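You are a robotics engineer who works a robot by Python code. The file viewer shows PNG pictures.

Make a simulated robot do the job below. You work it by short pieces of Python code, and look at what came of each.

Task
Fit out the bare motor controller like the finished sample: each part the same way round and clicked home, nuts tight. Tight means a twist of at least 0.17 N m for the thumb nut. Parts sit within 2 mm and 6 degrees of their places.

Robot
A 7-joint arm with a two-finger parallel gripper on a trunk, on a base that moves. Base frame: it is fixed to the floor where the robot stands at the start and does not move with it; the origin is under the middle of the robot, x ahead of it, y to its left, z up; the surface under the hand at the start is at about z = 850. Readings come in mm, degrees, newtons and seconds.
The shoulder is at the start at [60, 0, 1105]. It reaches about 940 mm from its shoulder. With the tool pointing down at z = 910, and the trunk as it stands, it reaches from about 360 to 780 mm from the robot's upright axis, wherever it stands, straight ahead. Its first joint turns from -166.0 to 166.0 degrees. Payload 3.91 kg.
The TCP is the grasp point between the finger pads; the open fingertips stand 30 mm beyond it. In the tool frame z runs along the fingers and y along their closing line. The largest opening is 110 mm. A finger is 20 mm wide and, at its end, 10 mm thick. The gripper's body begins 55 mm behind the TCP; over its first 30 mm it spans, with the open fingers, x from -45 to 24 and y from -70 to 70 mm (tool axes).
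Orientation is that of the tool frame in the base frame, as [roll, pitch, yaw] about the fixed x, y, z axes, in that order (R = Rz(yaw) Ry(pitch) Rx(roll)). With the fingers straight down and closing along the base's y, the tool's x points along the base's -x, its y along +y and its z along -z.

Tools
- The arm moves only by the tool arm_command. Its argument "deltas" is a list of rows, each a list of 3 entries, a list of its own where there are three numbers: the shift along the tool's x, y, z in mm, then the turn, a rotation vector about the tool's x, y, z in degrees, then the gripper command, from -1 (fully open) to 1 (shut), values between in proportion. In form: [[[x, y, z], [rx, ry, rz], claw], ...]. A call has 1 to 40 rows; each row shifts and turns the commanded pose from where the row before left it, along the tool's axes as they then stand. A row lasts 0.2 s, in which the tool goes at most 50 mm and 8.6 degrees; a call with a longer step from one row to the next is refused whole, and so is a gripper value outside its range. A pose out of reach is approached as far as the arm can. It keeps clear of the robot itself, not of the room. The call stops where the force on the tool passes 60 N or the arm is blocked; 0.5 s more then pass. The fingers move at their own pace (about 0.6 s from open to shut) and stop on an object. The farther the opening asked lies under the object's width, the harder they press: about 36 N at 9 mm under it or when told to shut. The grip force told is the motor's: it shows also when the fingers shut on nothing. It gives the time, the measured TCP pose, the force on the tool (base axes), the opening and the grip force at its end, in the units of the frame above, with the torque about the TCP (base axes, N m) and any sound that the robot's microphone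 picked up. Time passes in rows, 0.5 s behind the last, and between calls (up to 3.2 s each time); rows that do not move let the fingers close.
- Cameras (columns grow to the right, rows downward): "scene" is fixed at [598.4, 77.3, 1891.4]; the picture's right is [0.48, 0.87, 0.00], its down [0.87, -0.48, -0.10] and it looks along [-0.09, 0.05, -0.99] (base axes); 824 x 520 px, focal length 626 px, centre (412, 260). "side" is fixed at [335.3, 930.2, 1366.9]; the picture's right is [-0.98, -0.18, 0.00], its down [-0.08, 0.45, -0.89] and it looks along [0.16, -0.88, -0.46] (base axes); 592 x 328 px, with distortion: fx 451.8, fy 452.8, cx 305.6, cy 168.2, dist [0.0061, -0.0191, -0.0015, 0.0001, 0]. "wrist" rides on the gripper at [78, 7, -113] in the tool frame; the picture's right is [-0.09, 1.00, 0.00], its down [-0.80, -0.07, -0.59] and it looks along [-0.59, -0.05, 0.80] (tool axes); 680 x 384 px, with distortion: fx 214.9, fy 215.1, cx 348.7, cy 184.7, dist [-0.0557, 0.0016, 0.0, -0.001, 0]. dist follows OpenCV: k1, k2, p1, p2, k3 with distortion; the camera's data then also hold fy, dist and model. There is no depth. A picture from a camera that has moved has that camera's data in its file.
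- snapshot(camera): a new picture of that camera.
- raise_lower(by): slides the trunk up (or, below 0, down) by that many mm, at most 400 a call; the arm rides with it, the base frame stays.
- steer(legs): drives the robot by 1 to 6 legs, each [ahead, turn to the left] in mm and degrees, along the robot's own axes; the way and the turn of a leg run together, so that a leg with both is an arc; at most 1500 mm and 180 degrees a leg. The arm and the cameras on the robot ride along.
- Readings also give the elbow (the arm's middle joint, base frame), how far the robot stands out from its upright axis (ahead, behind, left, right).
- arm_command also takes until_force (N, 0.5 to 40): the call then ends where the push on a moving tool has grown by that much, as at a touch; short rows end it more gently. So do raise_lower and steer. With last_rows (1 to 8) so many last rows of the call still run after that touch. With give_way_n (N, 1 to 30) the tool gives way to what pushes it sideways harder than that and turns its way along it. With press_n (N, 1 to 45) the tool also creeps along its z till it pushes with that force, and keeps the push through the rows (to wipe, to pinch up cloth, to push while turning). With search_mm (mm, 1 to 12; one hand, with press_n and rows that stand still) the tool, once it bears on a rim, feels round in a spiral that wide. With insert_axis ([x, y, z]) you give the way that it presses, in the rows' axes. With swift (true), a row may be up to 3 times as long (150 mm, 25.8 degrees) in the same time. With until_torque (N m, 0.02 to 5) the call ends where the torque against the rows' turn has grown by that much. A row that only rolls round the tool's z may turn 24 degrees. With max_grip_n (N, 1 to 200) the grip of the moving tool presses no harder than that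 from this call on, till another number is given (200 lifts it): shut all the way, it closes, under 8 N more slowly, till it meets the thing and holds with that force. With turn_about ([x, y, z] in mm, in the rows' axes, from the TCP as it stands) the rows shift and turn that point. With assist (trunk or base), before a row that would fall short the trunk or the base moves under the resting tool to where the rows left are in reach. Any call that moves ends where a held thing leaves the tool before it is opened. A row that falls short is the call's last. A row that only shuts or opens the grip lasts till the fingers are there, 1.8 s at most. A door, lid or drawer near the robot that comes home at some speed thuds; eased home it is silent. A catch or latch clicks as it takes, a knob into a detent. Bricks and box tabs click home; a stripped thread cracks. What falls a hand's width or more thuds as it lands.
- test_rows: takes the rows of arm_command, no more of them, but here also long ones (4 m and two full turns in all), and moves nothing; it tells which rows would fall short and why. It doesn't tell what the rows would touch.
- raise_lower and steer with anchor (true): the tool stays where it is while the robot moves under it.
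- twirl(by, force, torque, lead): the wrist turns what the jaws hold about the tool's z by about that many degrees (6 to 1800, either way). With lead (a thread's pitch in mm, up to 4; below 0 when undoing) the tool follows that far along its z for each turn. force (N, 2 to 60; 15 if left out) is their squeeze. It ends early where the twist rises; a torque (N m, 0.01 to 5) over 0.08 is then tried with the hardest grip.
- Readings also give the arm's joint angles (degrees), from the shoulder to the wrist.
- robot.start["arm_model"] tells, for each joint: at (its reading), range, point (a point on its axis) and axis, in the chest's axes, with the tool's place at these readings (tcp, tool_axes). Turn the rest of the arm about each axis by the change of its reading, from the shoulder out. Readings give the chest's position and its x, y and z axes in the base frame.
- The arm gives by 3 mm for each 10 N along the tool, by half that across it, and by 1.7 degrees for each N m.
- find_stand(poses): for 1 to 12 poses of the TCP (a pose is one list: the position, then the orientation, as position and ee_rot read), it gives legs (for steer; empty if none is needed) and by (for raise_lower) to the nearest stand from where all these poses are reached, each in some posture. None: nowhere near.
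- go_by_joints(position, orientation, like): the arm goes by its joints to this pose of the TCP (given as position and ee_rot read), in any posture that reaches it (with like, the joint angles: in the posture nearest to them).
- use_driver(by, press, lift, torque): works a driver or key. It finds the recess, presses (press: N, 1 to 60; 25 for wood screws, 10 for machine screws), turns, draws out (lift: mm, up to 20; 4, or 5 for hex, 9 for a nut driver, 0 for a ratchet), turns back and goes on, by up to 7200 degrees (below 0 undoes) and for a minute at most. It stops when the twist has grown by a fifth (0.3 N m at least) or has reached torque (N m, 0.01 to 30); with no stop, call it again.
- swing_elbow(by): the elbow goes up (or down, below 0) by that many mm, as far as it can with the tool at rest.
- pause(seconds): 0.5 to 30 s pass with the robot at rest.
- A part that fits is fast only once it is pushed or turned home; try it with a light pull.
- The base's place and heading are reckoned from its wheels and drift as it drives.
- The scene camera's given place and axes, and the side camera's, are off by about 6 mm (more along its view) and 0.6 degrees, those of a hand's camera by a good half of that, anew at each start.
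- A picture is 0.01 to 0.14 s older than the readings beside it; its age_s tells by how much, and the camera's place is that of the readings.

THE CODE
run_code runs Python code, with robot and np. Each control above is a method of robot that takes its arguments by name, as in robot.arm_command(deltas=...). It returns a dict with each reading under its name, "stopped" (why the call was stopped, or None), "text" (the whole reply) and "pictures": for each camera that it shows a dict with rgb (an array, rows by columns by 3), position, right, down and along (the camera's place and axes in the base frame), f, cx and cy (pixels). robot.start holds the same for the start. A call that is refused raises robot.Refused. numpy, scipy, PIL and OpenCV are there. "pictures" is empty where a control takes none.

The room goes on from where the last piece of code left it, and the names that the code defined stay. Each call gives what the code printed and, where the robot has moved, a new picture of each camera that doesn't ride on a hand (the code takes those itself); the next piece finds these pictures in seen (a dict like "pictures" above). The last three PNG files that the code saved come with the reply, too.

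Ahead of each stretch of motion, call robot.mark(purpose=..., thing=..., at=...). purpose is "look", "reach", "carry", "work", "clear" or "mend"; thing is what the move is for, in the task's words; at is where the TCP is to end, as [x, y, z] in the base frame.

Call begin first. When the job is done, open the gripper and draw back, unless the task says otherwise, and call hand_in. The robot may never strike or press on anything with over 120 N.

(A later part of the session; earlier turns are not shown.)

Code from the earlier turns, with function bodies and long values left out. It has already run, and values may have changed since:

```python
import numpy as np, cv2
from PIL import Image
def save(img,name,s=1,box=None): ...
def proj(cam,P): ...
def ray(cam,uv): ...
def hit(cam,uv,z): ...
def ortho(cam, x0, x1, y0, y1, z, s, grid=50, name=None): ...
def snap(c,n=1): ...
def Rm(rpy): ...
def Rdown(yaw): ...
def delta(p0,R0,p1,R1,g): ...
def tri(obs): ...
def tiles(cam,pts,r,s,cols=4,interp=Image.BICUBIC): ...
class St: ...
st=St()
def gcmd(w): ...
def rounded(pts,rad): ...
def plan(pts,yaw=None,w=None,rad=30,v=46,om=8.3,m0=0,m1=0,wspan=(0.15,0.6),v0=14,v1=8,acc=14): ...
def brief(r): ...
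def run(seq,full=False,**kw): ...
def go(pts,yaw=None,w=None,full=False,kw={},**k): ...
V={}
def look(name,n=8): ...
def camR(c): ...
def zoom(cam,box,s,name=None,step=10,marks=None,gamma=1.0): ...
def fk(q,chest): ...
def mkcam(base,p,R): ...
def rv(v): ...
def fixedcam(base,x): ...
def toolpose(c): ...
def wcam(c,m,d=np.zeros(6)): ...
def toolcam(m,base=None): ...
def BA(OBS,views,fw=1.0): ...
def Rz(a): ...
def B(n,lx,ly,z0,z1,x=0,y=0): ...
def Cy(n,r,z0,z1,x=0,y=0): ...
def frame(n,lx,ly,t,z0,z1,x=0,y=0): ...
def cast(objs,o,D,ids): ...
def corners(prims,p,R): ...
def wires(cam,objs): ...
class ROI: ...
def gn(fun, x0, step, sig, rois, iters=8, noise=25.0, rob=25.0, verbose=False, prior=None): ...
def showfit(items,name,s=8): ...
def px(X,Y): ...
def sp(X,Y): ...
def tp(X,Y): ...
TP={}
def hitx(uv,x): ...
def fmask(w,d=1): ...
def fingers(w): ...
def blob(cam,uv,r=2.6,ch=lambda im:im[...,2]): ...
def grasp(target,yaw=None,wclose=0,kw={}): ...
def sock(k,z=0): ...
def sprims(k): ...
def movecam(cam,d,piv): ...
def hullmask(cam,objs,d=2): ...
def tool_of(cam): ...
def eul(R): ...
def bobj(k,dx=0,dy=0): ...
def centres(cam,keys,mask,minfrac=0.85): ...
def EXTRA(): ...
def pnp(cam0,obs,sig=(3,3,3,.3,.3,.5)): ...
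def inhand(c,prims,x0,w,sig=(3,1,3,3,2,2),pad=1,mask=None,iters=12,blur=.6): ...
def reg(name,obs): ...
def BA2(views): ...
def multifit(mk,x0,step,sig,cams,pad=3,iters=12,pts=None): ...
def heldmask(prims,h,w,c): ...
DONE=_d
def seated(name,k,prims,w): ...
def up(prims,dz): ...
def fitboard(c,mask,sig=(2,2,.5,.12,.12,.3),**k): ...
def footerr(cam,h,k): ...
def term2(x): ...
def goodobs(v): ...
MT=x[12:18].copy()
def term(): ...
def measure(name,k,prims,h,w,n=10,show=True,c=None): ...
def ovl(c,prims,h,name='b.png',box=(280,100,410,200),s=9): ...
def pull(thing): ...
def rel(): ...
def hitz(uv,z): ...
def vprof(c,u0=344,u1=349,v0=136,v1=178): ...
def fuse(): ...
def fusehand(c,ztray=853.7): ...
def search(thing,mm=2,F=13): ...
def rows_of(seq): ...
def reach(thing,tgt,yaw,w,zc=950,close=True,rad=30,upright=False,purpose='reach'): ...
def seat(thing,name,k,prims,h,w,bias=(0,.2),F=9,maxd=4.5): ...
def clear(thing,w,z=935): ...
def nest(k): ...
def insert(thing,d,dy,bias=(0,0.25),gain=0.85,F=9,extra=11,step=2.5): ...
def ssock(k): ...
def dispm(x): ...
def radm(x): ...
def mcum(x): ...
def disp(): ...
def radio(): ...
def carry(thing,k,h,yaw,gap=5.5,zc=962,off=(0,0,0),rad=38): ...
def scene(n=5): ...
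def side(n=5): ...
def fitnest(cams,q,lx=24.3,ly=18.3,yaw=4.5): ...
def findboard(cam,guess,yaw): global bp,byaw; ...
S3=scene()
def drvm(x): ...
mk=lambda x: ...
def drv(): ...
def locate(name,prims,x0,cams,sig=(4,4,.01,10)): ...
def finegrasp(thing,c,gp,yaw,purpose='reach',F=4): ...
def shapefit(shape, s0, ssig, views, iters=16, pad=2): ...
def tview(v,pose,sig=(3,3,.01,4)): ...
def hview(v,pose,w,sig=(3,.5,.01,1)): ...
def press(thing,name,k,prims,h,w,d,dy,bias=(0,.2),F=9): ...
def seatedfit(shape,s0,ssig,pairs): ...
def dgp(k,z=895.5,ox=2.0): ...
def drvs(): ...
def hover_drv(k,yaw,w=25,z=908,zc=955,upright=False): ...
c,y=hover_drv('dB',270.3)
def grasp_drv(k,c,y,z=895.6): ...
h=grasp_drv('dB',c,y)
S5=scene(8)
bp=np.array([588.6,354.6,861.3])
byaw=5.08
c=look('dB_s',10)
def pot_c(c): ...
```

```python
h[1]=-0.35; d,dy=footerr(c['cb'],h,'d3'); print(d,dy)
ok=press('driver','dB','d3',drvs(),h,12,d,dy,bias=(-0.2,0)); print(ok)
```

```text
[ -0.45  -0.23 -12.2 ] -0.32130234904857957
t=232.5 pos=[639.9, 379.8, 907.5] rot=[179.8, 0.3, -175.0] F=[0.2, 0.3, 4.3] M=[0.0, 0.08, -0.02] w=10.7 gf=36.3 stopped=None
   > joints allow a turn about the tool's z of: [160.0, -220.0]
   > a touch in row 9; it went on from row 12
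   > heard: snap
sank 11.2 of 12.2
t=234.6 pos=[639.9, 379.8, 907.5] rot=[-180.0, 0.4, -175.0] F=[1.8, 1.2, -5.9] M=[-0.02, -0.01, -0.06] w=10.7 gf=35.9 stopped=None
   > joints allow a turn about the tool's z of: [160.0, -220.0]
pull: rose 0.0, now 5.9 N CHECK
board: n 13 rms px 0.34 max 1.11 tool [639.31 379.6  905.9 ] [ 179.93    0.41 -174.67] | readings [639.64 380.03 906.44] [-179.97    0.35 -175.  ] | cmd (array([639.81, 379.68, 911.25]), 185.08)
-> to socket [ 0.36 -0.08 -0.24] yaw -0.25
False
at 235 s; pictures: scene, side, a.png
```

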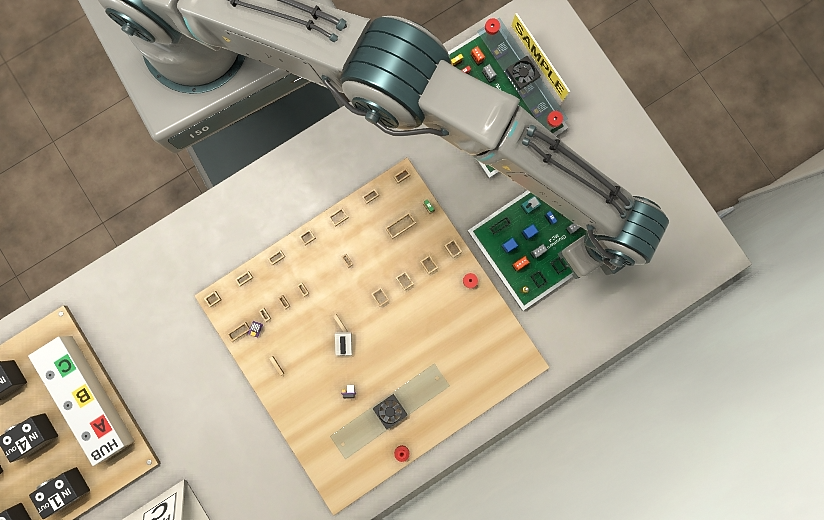

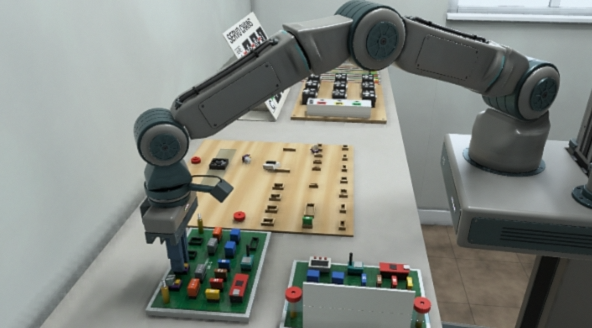

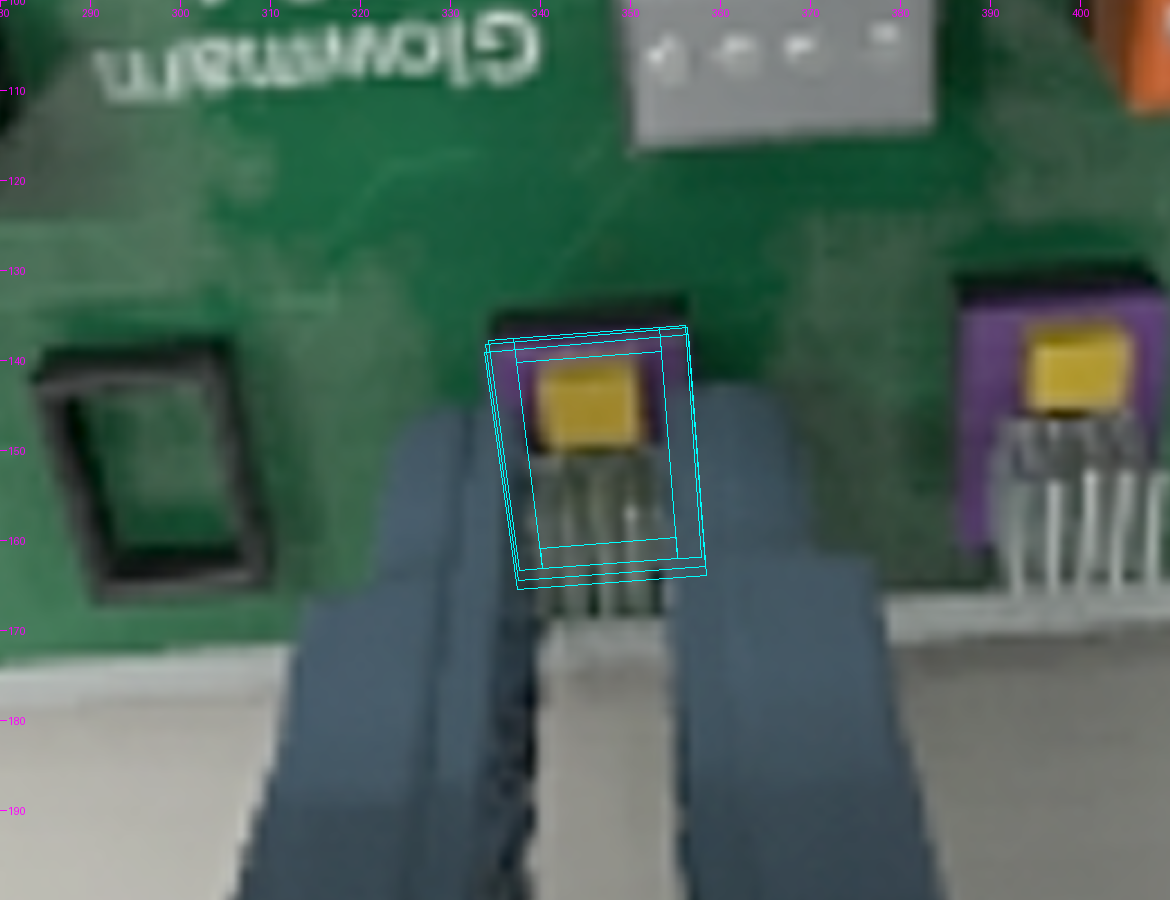

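```python
DONE['d3']=drvs()
def pull(thing):
    f0=st.r['force'][2]
    if f0<-2.2: print('already bears a pull of %.1f N: HOLDS'%-f0); return True
    robot.mark(purpose='work',thing=thing,at=[float(v) for v in st.p+[0,0,1]])
    z=st.r['position'][2]; p0=st.p.copy(); k=max(0,f0)*.3; seq=[(p0+[0,0,k+.45*i],st.yaw,st.w) for i in range(1,7)]
    r=run(seq,until_force=float(np.clip(2.4+0.5*f0,1.8,8)))
    ok='pop' not in r['text'] and r['position'][2]-z<1.3 and r['force'][2]<-0.8
    if r['stopped']: st.p[2]=r['position'][2]
    print('pull: rose %.1f, now %.1f N'%(r['position'][2]-z,-r['force'][2]),'HOLDS' if ok else 'CHECK'); return ok
clear('driver',20,945)
c,y=hover_drv('dC',305.6,w=24,z=909)
```

```text
t=235.7 pos=[638.4, 379.5, 941.2] rot=[-180.0, 0.4, -175.0] F=[0.5, -0.1, 0.2] M=[-0.01, 0.01, -0.01] w=19.9 gf=0.0 stopped=None
   > joints allow a turn about the tool's z of: [160.0, -220.0]
t=239.7 pos=[492.1, -137.6, 909.8] rot=[-179.5, -0.2, -54.5] F=[-0.5, -0.2, 1.2] M=[0.0, 0.02, -0.02] w=23.8 gf=0.1 stopped=None
   > joints allow a turn about the tool's z of: [360.0, -80.0]
dC [ 492.58 -140.3   853.2   132.93] 11.5
[ 491.97 -137.87  908.6 ] [-179.52   -0.18  -54.54]
at 240 s; pictures: scene, side, a.png
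```

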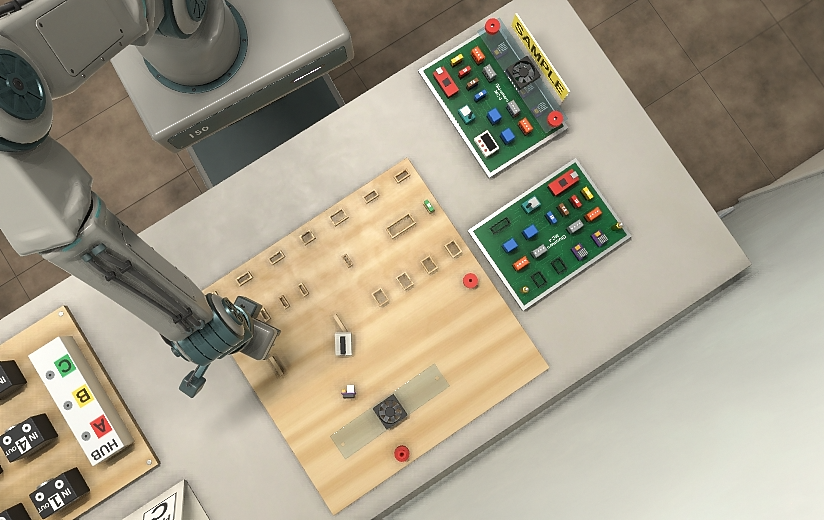

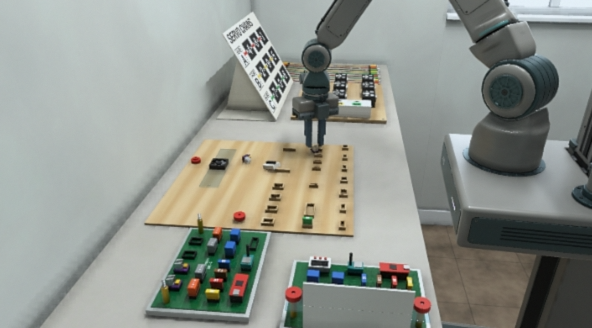

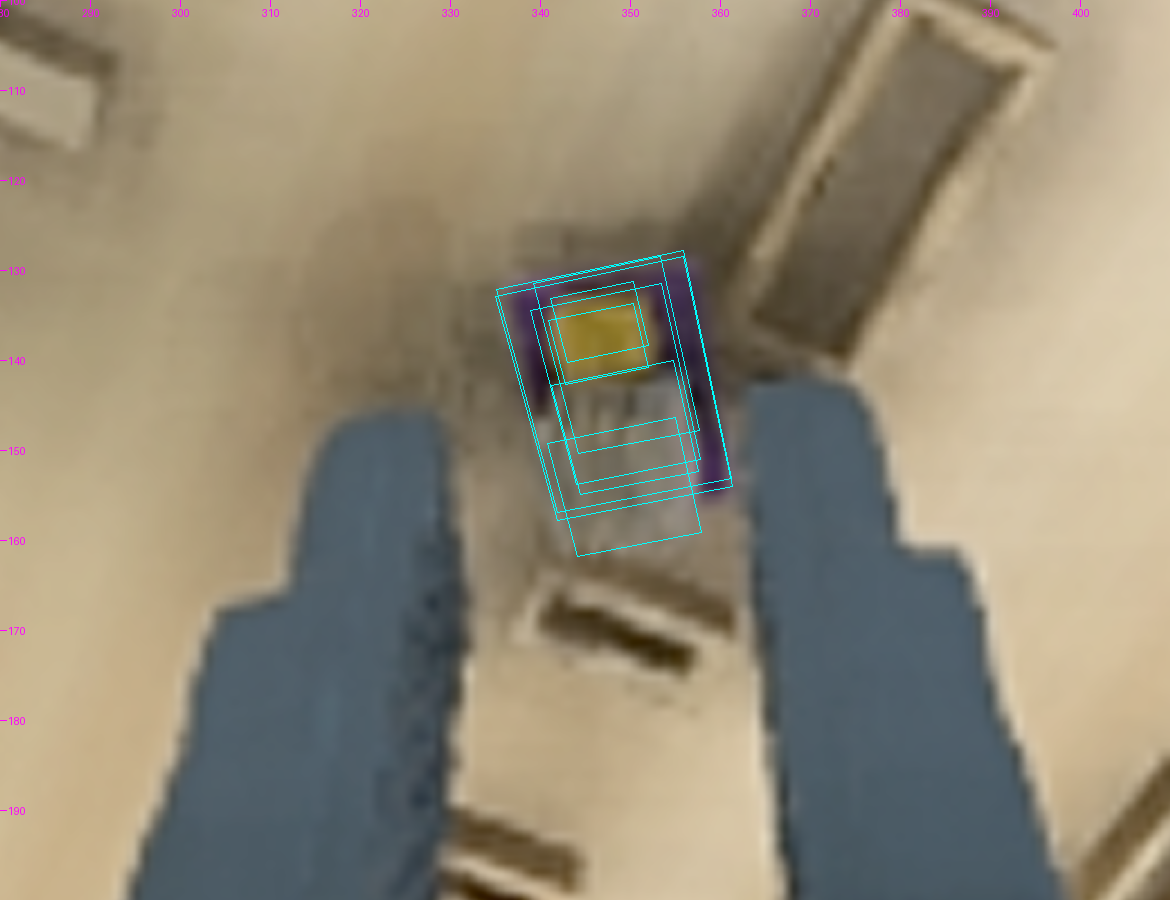

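```python
y[:2]+=(Rz(y[3])@np.array([0.6,0.3,0]))[:2]
h=grasp_drv('dC',c,y,z=896.0)
```

```text
dC [ 492.35 -140.08  853.1   133.36] 11.6
t=241.4 pos=[488.8, -138.3, 897.9] rot=[-179.5, -0.2, -46.6] F=[-0.3, 0.6, 0.5] M=[0.03, 0.01, 0.01] w=10.6 gf=36.1 stopped=None
   > joints allow a turn about the tool's z of: [360.0, -80.0]
45.03162601561144 [ 3.31 -0.67 43.9  -1.7   0.   -0.  ] 12.170821561764116
at 241 s; pictures: scene, side, a.png
```

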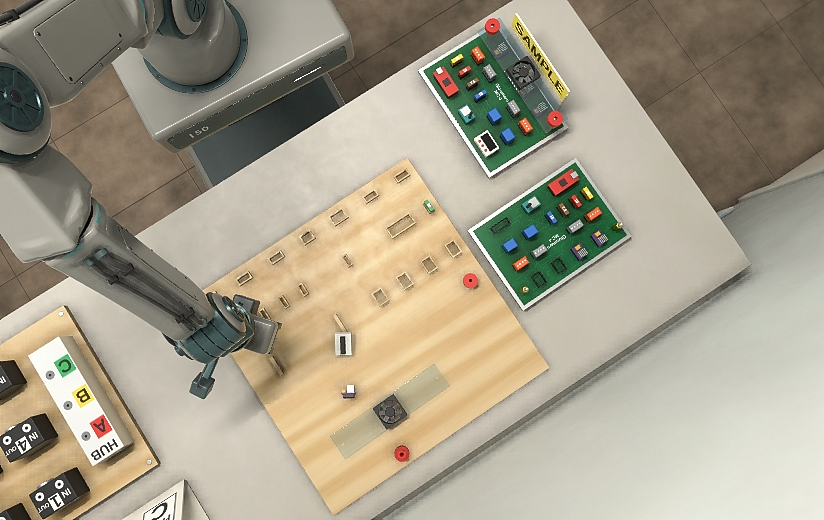

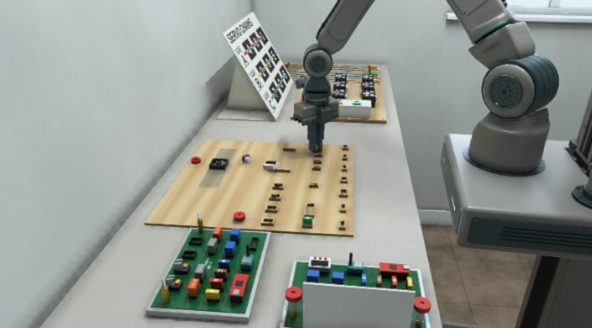

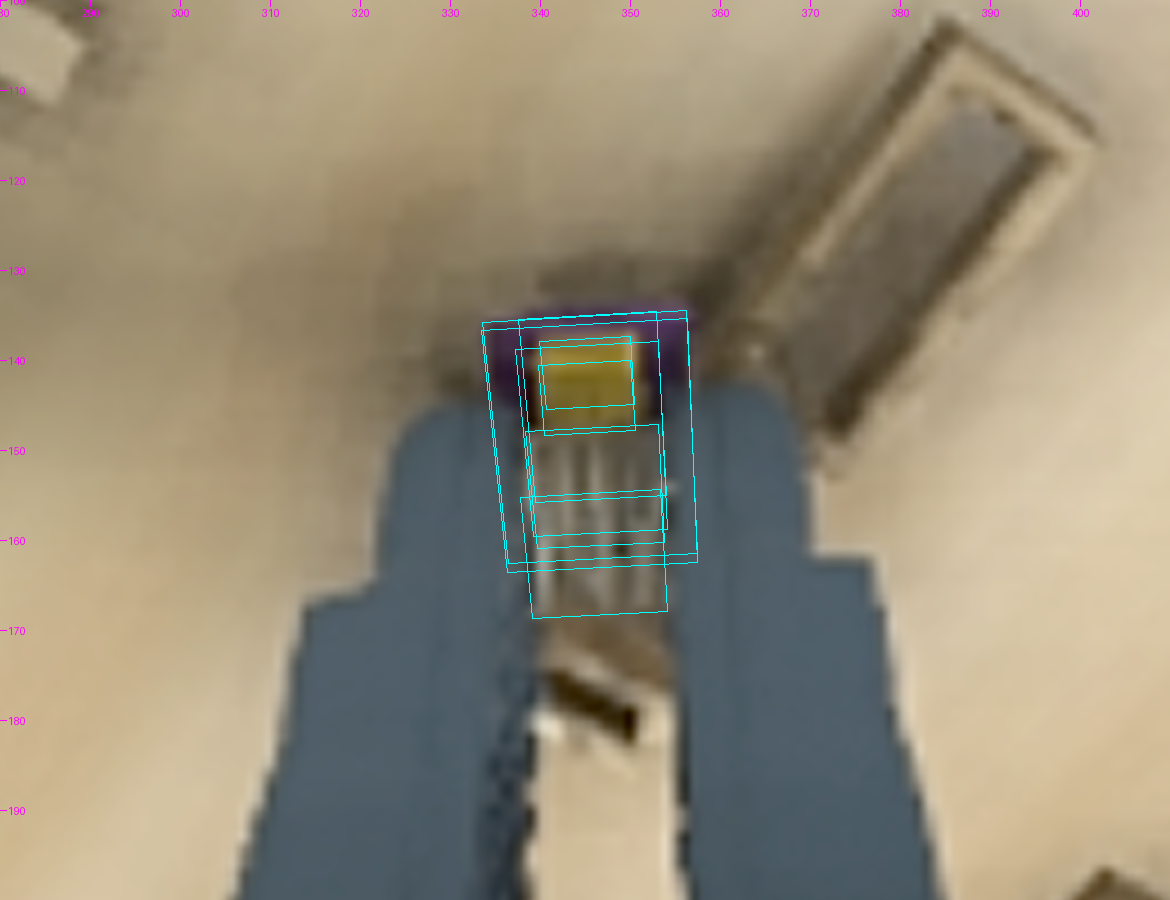

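```python
def drv_h(c,z):
    (u,v),a=pot_c(c); return np.array([2.3-0.52*(z-42.5)-0.88*(v-144.75),-0.35+0.78*(u-345.55)-0.07*(v-144.75),z,0,0,0])
h=np.array([2.9,-.35,44.7,0,0,0])
carry('driver','d2',h,byaw+180,gap=6,zc=962)
c=look('dC_s',10); h=drv_h(c,44.7); print(h)
d,dy=measure('dC_s','d2',drvs(),h,12,c=c)
```

```text
t=245.7 pos=[644.7, 340.9, 919.2] rot=[-180.0, 0.3, -175.0] F=[0.6, 0.4, -0.3] M=[-0.03, 0.01, -0.01] w=10.5 gf=36.4 stopped=None
   > joints allow a turn about the tool's z of: [170.0, -220.0]
[ 2.91 -0.28 44.7   0.    0.    0.  ]
board: n 13 rms px 0.38 max 1.27 tool [644.17 341.07 918.93] [-180.      0.42 -174.73] | readings [644.45 340.87 919.35] [-179.95    0.36 -175.  ] | cmd (array([645.02, 339.89, 918.9 ]), 185.08)
-> to socket [  0.55  -1.26 -12.91] yaw -0.19
at 246 s; pictures: scene, side, a.png
```

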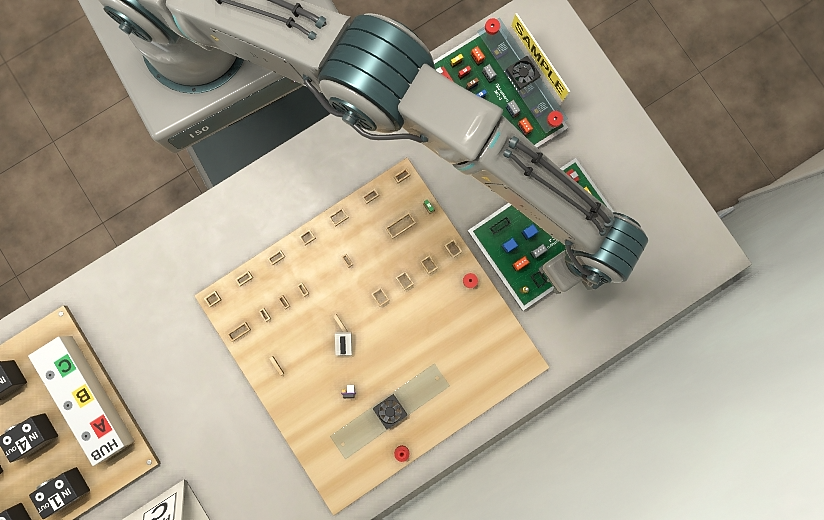

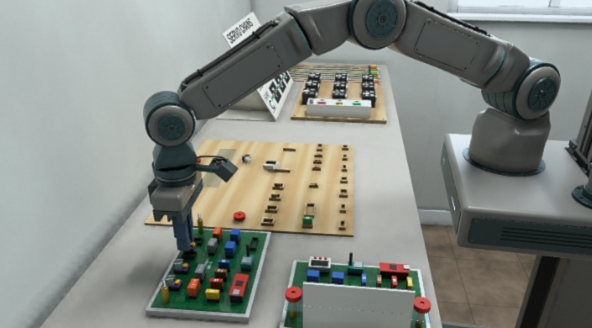

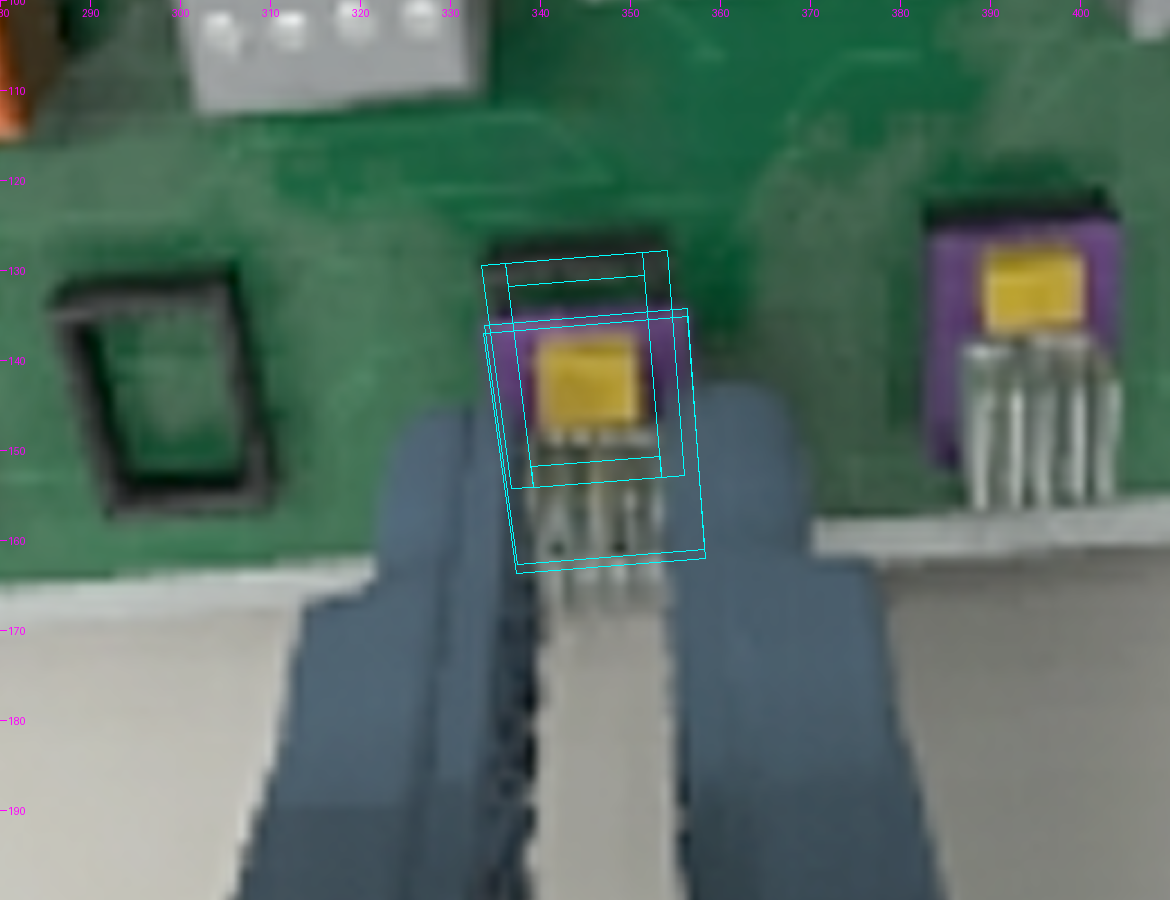

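```python
ok=press('driver','dC','d2',drvs(),h,12,d,dy,bias=(0,0)); print(ok)
```

```text
t=248.8 pos=[646.6, 340.9, 903.7] rot=[179.9, 1.0, -175.1] F=[3.8, 3.2, 3.3] M=[0.11, -0.27, -0.08] w=10.5 gf=36.0 stopped=None
   > joints allow a turn about the tool's z of: [170.0, -220.0]
   > a touch in row 11; it went on from row 12
   > heard: snap
sank 15.5 of 12.9
t=250.4 pos=[646.6, 340.9, 903.7] rot=[179.9, 1.0, -175.1] F=[0.8, 1.7, -0.6] M=[0.11, -0.34, -0.04] w=10.5 gf=36.2 stopped=stopped in row 5: the force on the tool changed by as much as was asked; the commanded pose now lies on the row's line, as far along as the tool got
   > joints allow a turn about the tool's z of: [170.0, -220.0]
   > stopped in row 5: the force on the tool changed by as much as was asked; the commanded pose now lies on the row's line, as far along as the tool got
pull: rose 0.0, now 0.6 N CHECK
board: n 13 rms px 0.37 max 1.17 tool [645.86 339.89 903.54] [ 179.81    1.09 -174.88] | readings [646.83 340.52 903.09] [ 179.88    1.07 -175.11] | cmd (array([645.43, 338.95, 903.7 ]), 185.08)
-> to socket [-1.65 -0.29  2.51] yaw -0.04
False
at 250 s; pictures: scene, side, a.png
```

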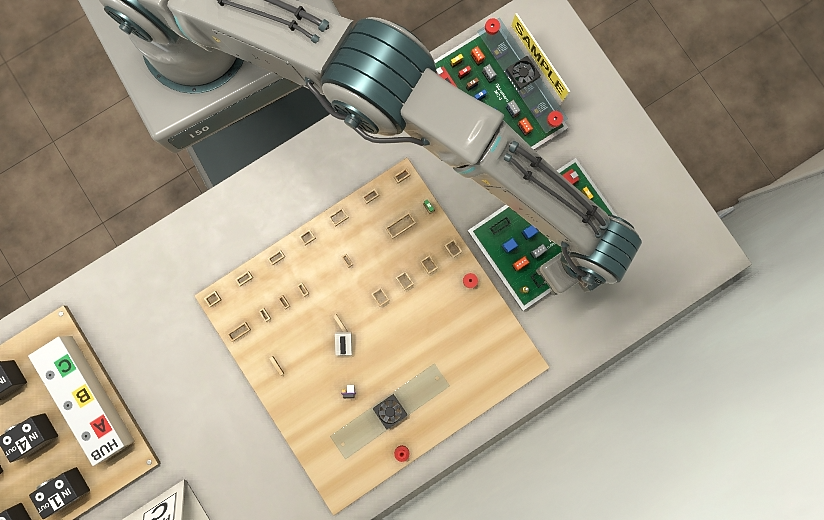

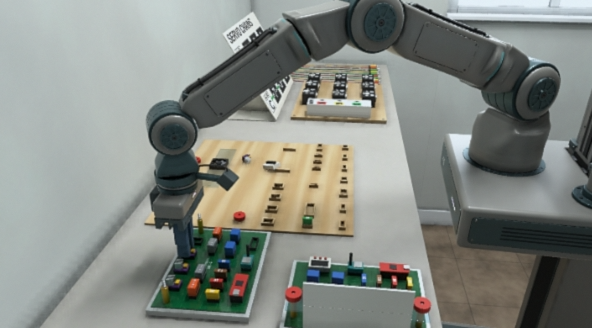

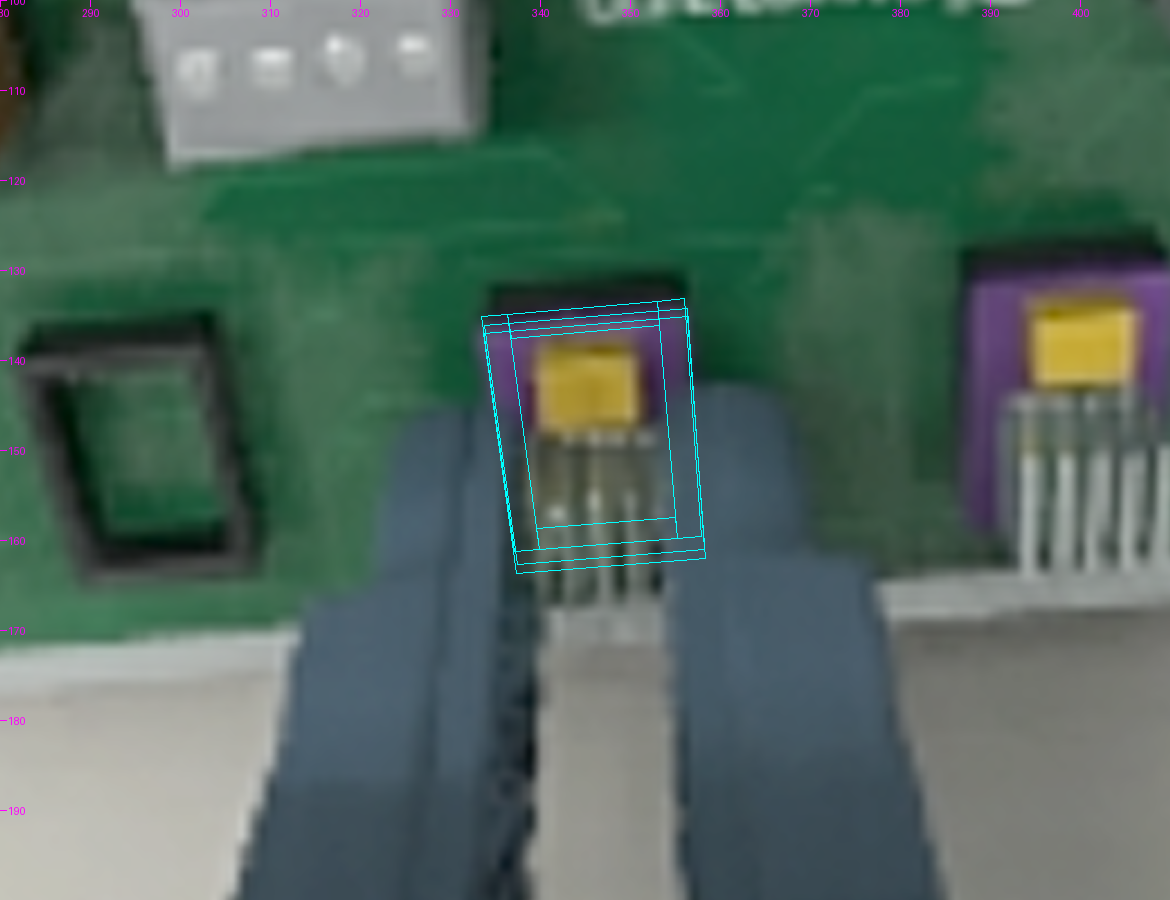

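```python
DONE['d2']=drvs()
S6=scene(16); D6=side(16)
def Rx(a): return rv([a,0,0])
def Ry(a): return rv([0,a,0])
def rest(prims,xy,R,zt=853.7):
    Q=corners(prims,np.zeros(3),R); return np.array([xy[0],xy[1],zt-Q[:,2].min()])
def drv0():
    p=drv(); p[1]=B('plug',18,12,0,7.2); return p
def mkD(x):
    R=Rz(x[2])@Rx(x[3]); return [(drv0(),rest(drv0(),x[:2],R),R)]
for a0 in (-104,-90,-72):
    x,e,it=multifit(mkD,[662,-62,60,a0],[.4,.4,1.5,1.5],[5,5,10,10],[S6,D6],pad=2,iters=16); print(a0,x,e)
    if a0==-104: xD=x; itD=it
def disp0(): return disp()+[B('plug',8,28,1.4,9)]
def mkP(x):
    R=Rz(x[2])@Ry(x[3]); return [(disp0(),rest(disp0(),x[:2],R),R)]
for y0,a0 in ((60,174),(240,174)):
    x,e,it=multifit(mkP,[583,-28,y0,a0],[.4,.4,1.5,1.5],[5,5,10,10],[S6,D6],pad=2,iters=16); print(y0,x,e)
    if y0==60: itP=it
    else: itP2=it
showfit(itD+itP+itP2,'a.png')
im=Image.new('RGB',(1400,900))
for i,(P,r_) in enumerate((([654,-57,860],14),([583,-28,862],20),([779,-30,860],14),([593,201,860],14))):
    for j,cam in enumerate((S6,D6)):
        u,v=proj(cam,P); im.paste(zoom(cam,(u-r_,v-r_,u+r_,v+r_),350/(2*r_),step=0),(350*i,350*j))
im.save('b.png')
```

```text
-104 [ 661.84  -62.     62.61 -103.35] 19.23762869224956
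-90 [661.97 -62.07  62.63 -92.84] 19.536652541744523
-72 [661.88 -62.01  62.53 -90.78] 19.24330781153427
60 [582.71 -29.22  64.57 177.96] 29.37371391021863
240 [583.23 -28.3  244.01 170.7 ] 29.668216264894752
at 250 s; pictures: a.png, b.png
```

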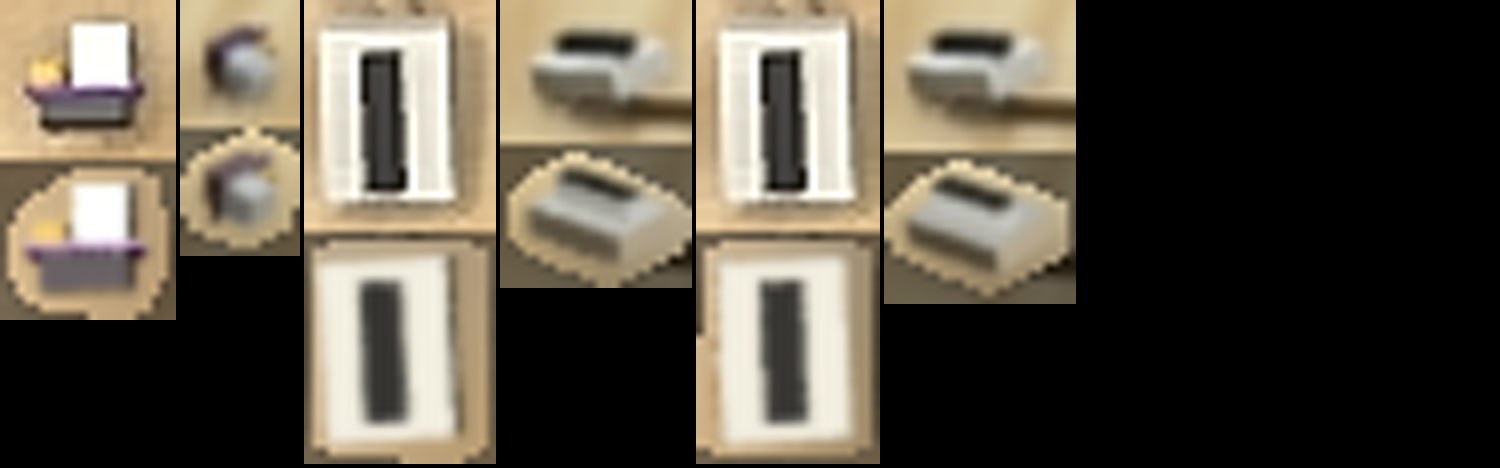

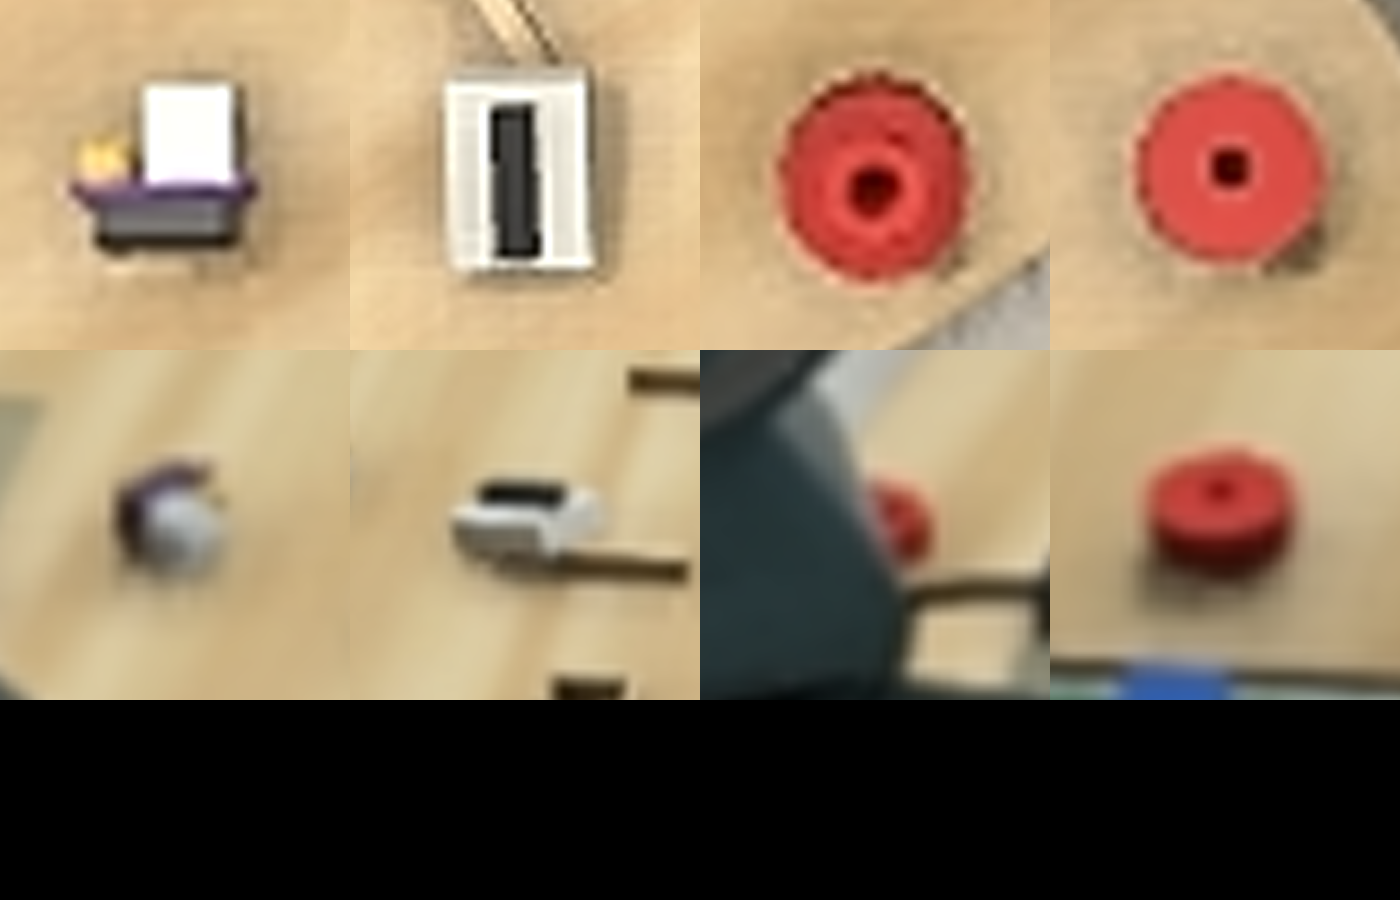

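```python
def wc(n):
    cw=wcam(V[n],MT); cw['gw']=V[n]['gw']; return cw
im=Image.new('RGB',(1500,760))
for j,n_ in enumerate(('mcu_g','dC_h','dB_h','dA_h')):
    cam=wc(n_)
    for i,P in enumerate(([583,-28,862],[654,-57,860])):
        u,v=proj(cam,P); print(n_,u,v)
        if -20<u<700 and -20<v<400: im.paste(zoom(cam,(u-37,v-37,u+37,v+37),5,step=10),(375*j,380*i))
im.save('b.png')
```

```text
mcu_g 322.16139689034463 59.92165481387573
mcu_g 234.5257404373983 120.67067191050351
dC_h 212.2057688702377 191.85965483818754
dC_h 137.25224483101442 134.19468826814534
dB_h 410.23089065877093 -101.46380520668095
dB_h 257.832946109673 -154.52149078064303
dA_h 429.0641319738455 262.39168521710315
dA_h 488.88138105162074 244.5992923991187
at 250 s; pictures: b.png
```

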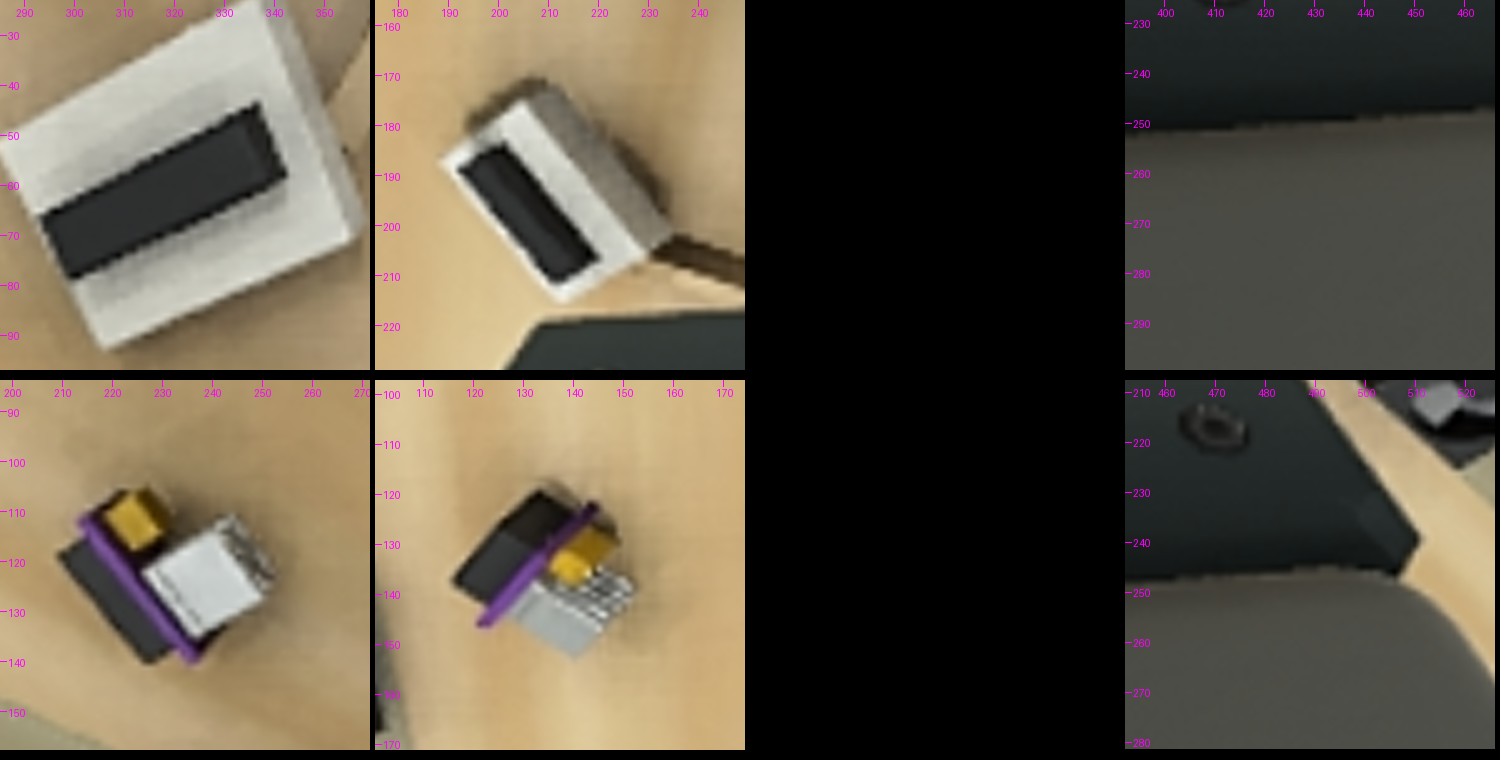

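```python
cams=[S6,wc('mcu_g'),wc('dC_h'),D6]
def dispb(): return [disp()[0],B('plug',8,28,1.4,9)]
def mkP(x):
    R=Rz(x[3])@Rx(x[4])@Ry(x[5]); return [(dispb(),np.array(x[:3])-R@np.array([0,0,13.5]),R)]
x=[582,-28,863,62,13,180]
for it_ in range(2):
    x,e,itP=multifit(mkP,x,[.4,.4,.4,1.5,1.5,1.5],[5,5,5,10,10,10],cams,pad=2,iters=14); print(x,e)
xP=x.copy()
def mkD(x):
    R=Rz(x[3])@Rx(x[4]); return [(drv0(),np.array(x[:3])-R@np.array([0,0,8]),R)]
x=[654.9,-58.5,862,62.6,-103]
x,e,itD=multifit(mkD,x,[.4,.4,.4,1.5,1.5],[5,5,5,10,10],cams,pad=2,iters=14); print(x,e); xD=x.copy()
showfit(itP+itD,'a.png')
o=mkP(xP)[0]; print(corners(o[0][:1],o[1],o[2]))
mkB=lambda x:[([B('bar',x[3],x[4],0,x[5])],np.array([x[0],x[1],853.7]),Rz(x[2]))]
x,e,itB=multifit(mkB,[561,-139,4,36,6,6],[.4,.4,1.5,.4,.4,.4],[4,4,5,4,3,4],[S6,wc('dC_h'),wc('dC_g'),D6],pad=2,iters=14); print(x,e); showfit(itB,'b.png')
```

```text
[582.27 -28.31 864.11  61.67  12.37 180.51] 21.657953181288534
[582.25 -28.25 864.46  61.8   13.8  180.09] 21.441040616089158
[654.63 -58.59 863.62  62.53 -99.39] 22.02642112500151
[[604.78 -25.58 864.52]
 [602.87 -24.57 855.7 ]
 [573.89  -9.02 873.13]
 [571.98  -8.   864.31]
 [592.51 -48.49 864.56]
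 [590.59 -47.48 855.74]
 [561.62 -31.93 873.17]
 [559.7  -30.92 864.35]]
[ 560.28 -139.18    4.39   33.41    5.63    8.89] 15.80602681128934
at 250 s; pictures: a.png, b.png
```

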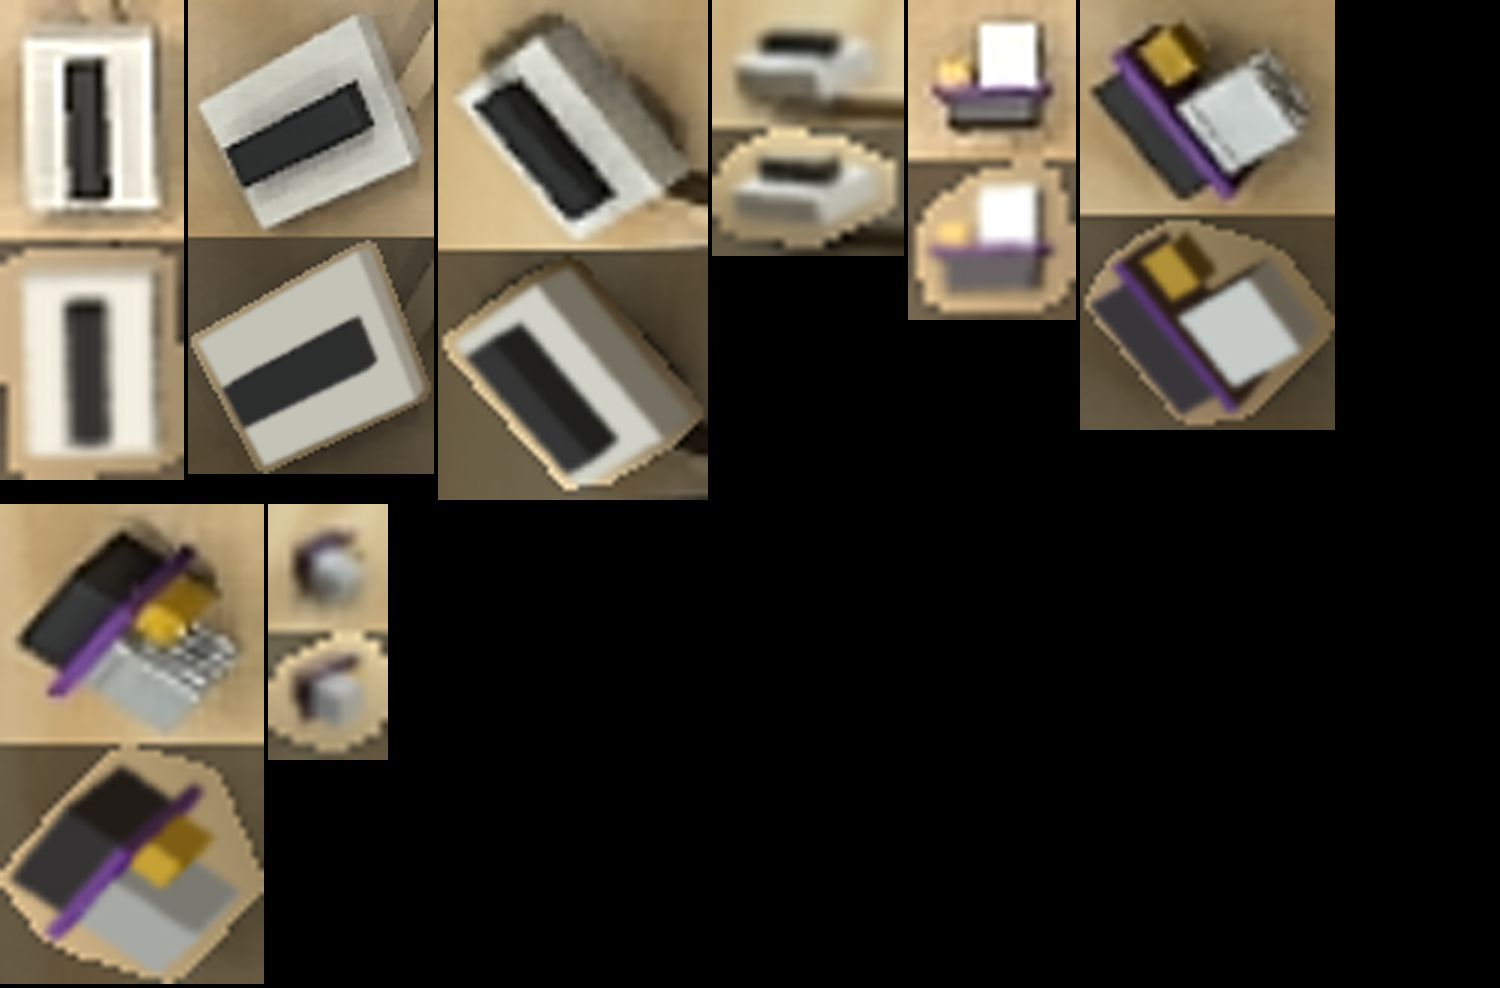

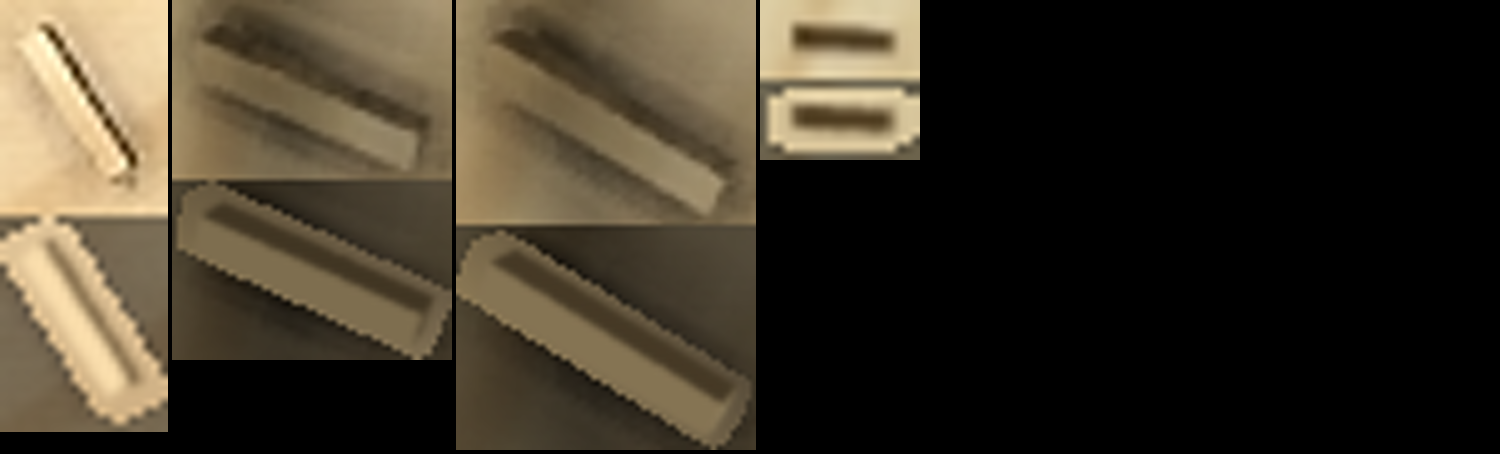

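```python
st.tilt=0.; TZ=855.
def Rt(yaw,tilt): return Rm([180,-tilt,yaw])
def tipof(p,yaw,tilt,L=30): return np.array(p,float)+L*Rt(yaw,tilt)[:,2]
def gplan(tips,yaw=None,tilt=None,w=None,rad=30,v=40,om=8.2,m0=0,m1=0,wspan=(.15,.6),v0=12,v1=6,acc=14,s0=None,L=30):
    p0,y0,t0,w0=s0 or (st.p,st.yaw,st.tilt,st.w)
    yaw=y0 if yaw is None else yaw; tilt=t0 if tilt is None else tilt; w=w0 if w is None else w
    P,S=rounded([tipof(p0,y0,t0,L)]+[np.array(q,float) for q in tips],rad); Ln=S[-1]
    f=np.clip((S-m0)/max(Ln-m0-m1,1e-6),0,1); ang=np.hypot(yaw-y0,tilt-t0)
    sp=np.minimum(v,np.minimum(np.sqrt(v0**2+2*acc*S),np.sqrt(v1**2+2*acc*.7*(Ln-S))))
    dt=np.maximum(np.diff(S)/sp[1:],np.diff(f)*ang/om)+1e-9; T=np.r_[0,np.cumsum(dt)]; n=max(1,int(np.ceil(T[-1]))); out=[]
    for t in np.linspace(0,T[-1],n+1)[1:]:
        s=np.interp(t,T,S); k=np.clip((s/Ln-wspan[0])/(wspan[1]-wspan[0]),0,1); g=np.interp(t,T,f); yy,tt=y0+(yaw-y0)*g,t0+(tilt-t0)*g
        out.append((np.array([np.interp(t,T,P[:,j]) for j in range(3)])-L*Rt(yy,tt)[:,2],float(yy),float(tt),w0+(w-w0)*k))
    return out
def grows(seq):
    p,R=st.p,(Rt(st.yaw,st.tilt) if st.Rc is None else st.Rc); rows=[]
    for q,yy,tt,w in seq: rows.append(delta(p,R,q,Rt(yy,tt),gcmd(w))); p,R=q,Rt(yy,tt)
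    return rows
def tell(r):
    print(brief(r)); known=('clock','position','ee_rot','force:','moment','gripper_width','finger_force','elbow','trunk travel','robot x','stands out','chest')
    for l in r['text'].split('\n'):
        if l and not l.startswith(known): print('   >',l)
def grun(seq,test=True,**kw):
    rows=grows(seq)
    if test:
        tx=robot.test_rows(deltas=rows)['text']
        if 'every row' not in tx: raise RuntimeError(tx)
    r=robot.arm_command(deltas=rows,**kw); st.Rc=None
    st.p,st.yaw,st.tilt,st.w=np.array(seq[-1][0],float),seq[-1][1],seq[-1][2],seq[-1][3]; st.r=r
    st.log.append((st.p.copy(),st.yaw,{k:v for k,v in r.items() if k!='pictures'})); tell(r); return r
def way(tip,yaw,tilt,w=20): return (np.array(tip,float)-30*Rt(yaw,tilt)[:,2],yaw,tilt,w)
def chain(ws):
    out=[]; p,y,t=st.p,st.yaw,st.tilt
    for q in ws:
        n=max(1,int(np.ceil(max(np.hypot(q[1]-y,q[2]-t)/40,np.linalg.norm(q[0]-p)/200))))
        out+=[(p+(q[0]-p)*i/n,y+(q[1]-y)*i/n,t+(q[2]-t)*i/n,q[3]) for i in range(1,n+1)]; p,y,t=q[:3]
    return out
ws=[way([645,340,915],185,0),way([570,-22,890],331.8,48),way([585,-30,864.5],331.8,48),way([600,0,900],331.8,10),way([615,20,870],331.8,-28),way([615,20,910],331.8,10),way([615,20,880],331.8,66),way([600,100,925],300,0)]
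for yw in (275,95):
    print(robot.test_rows(deltas=grows(chain(ws+[way([538,288,925],yw,-24),way([538,288,873],yw,-24)])))['text'])
zoom(D6,(130,90,260,290),5,'a.png',step=10)
```

```text
every row is in reach
every row is in reach
at 250 s; pictures: scene, side, a.png
```

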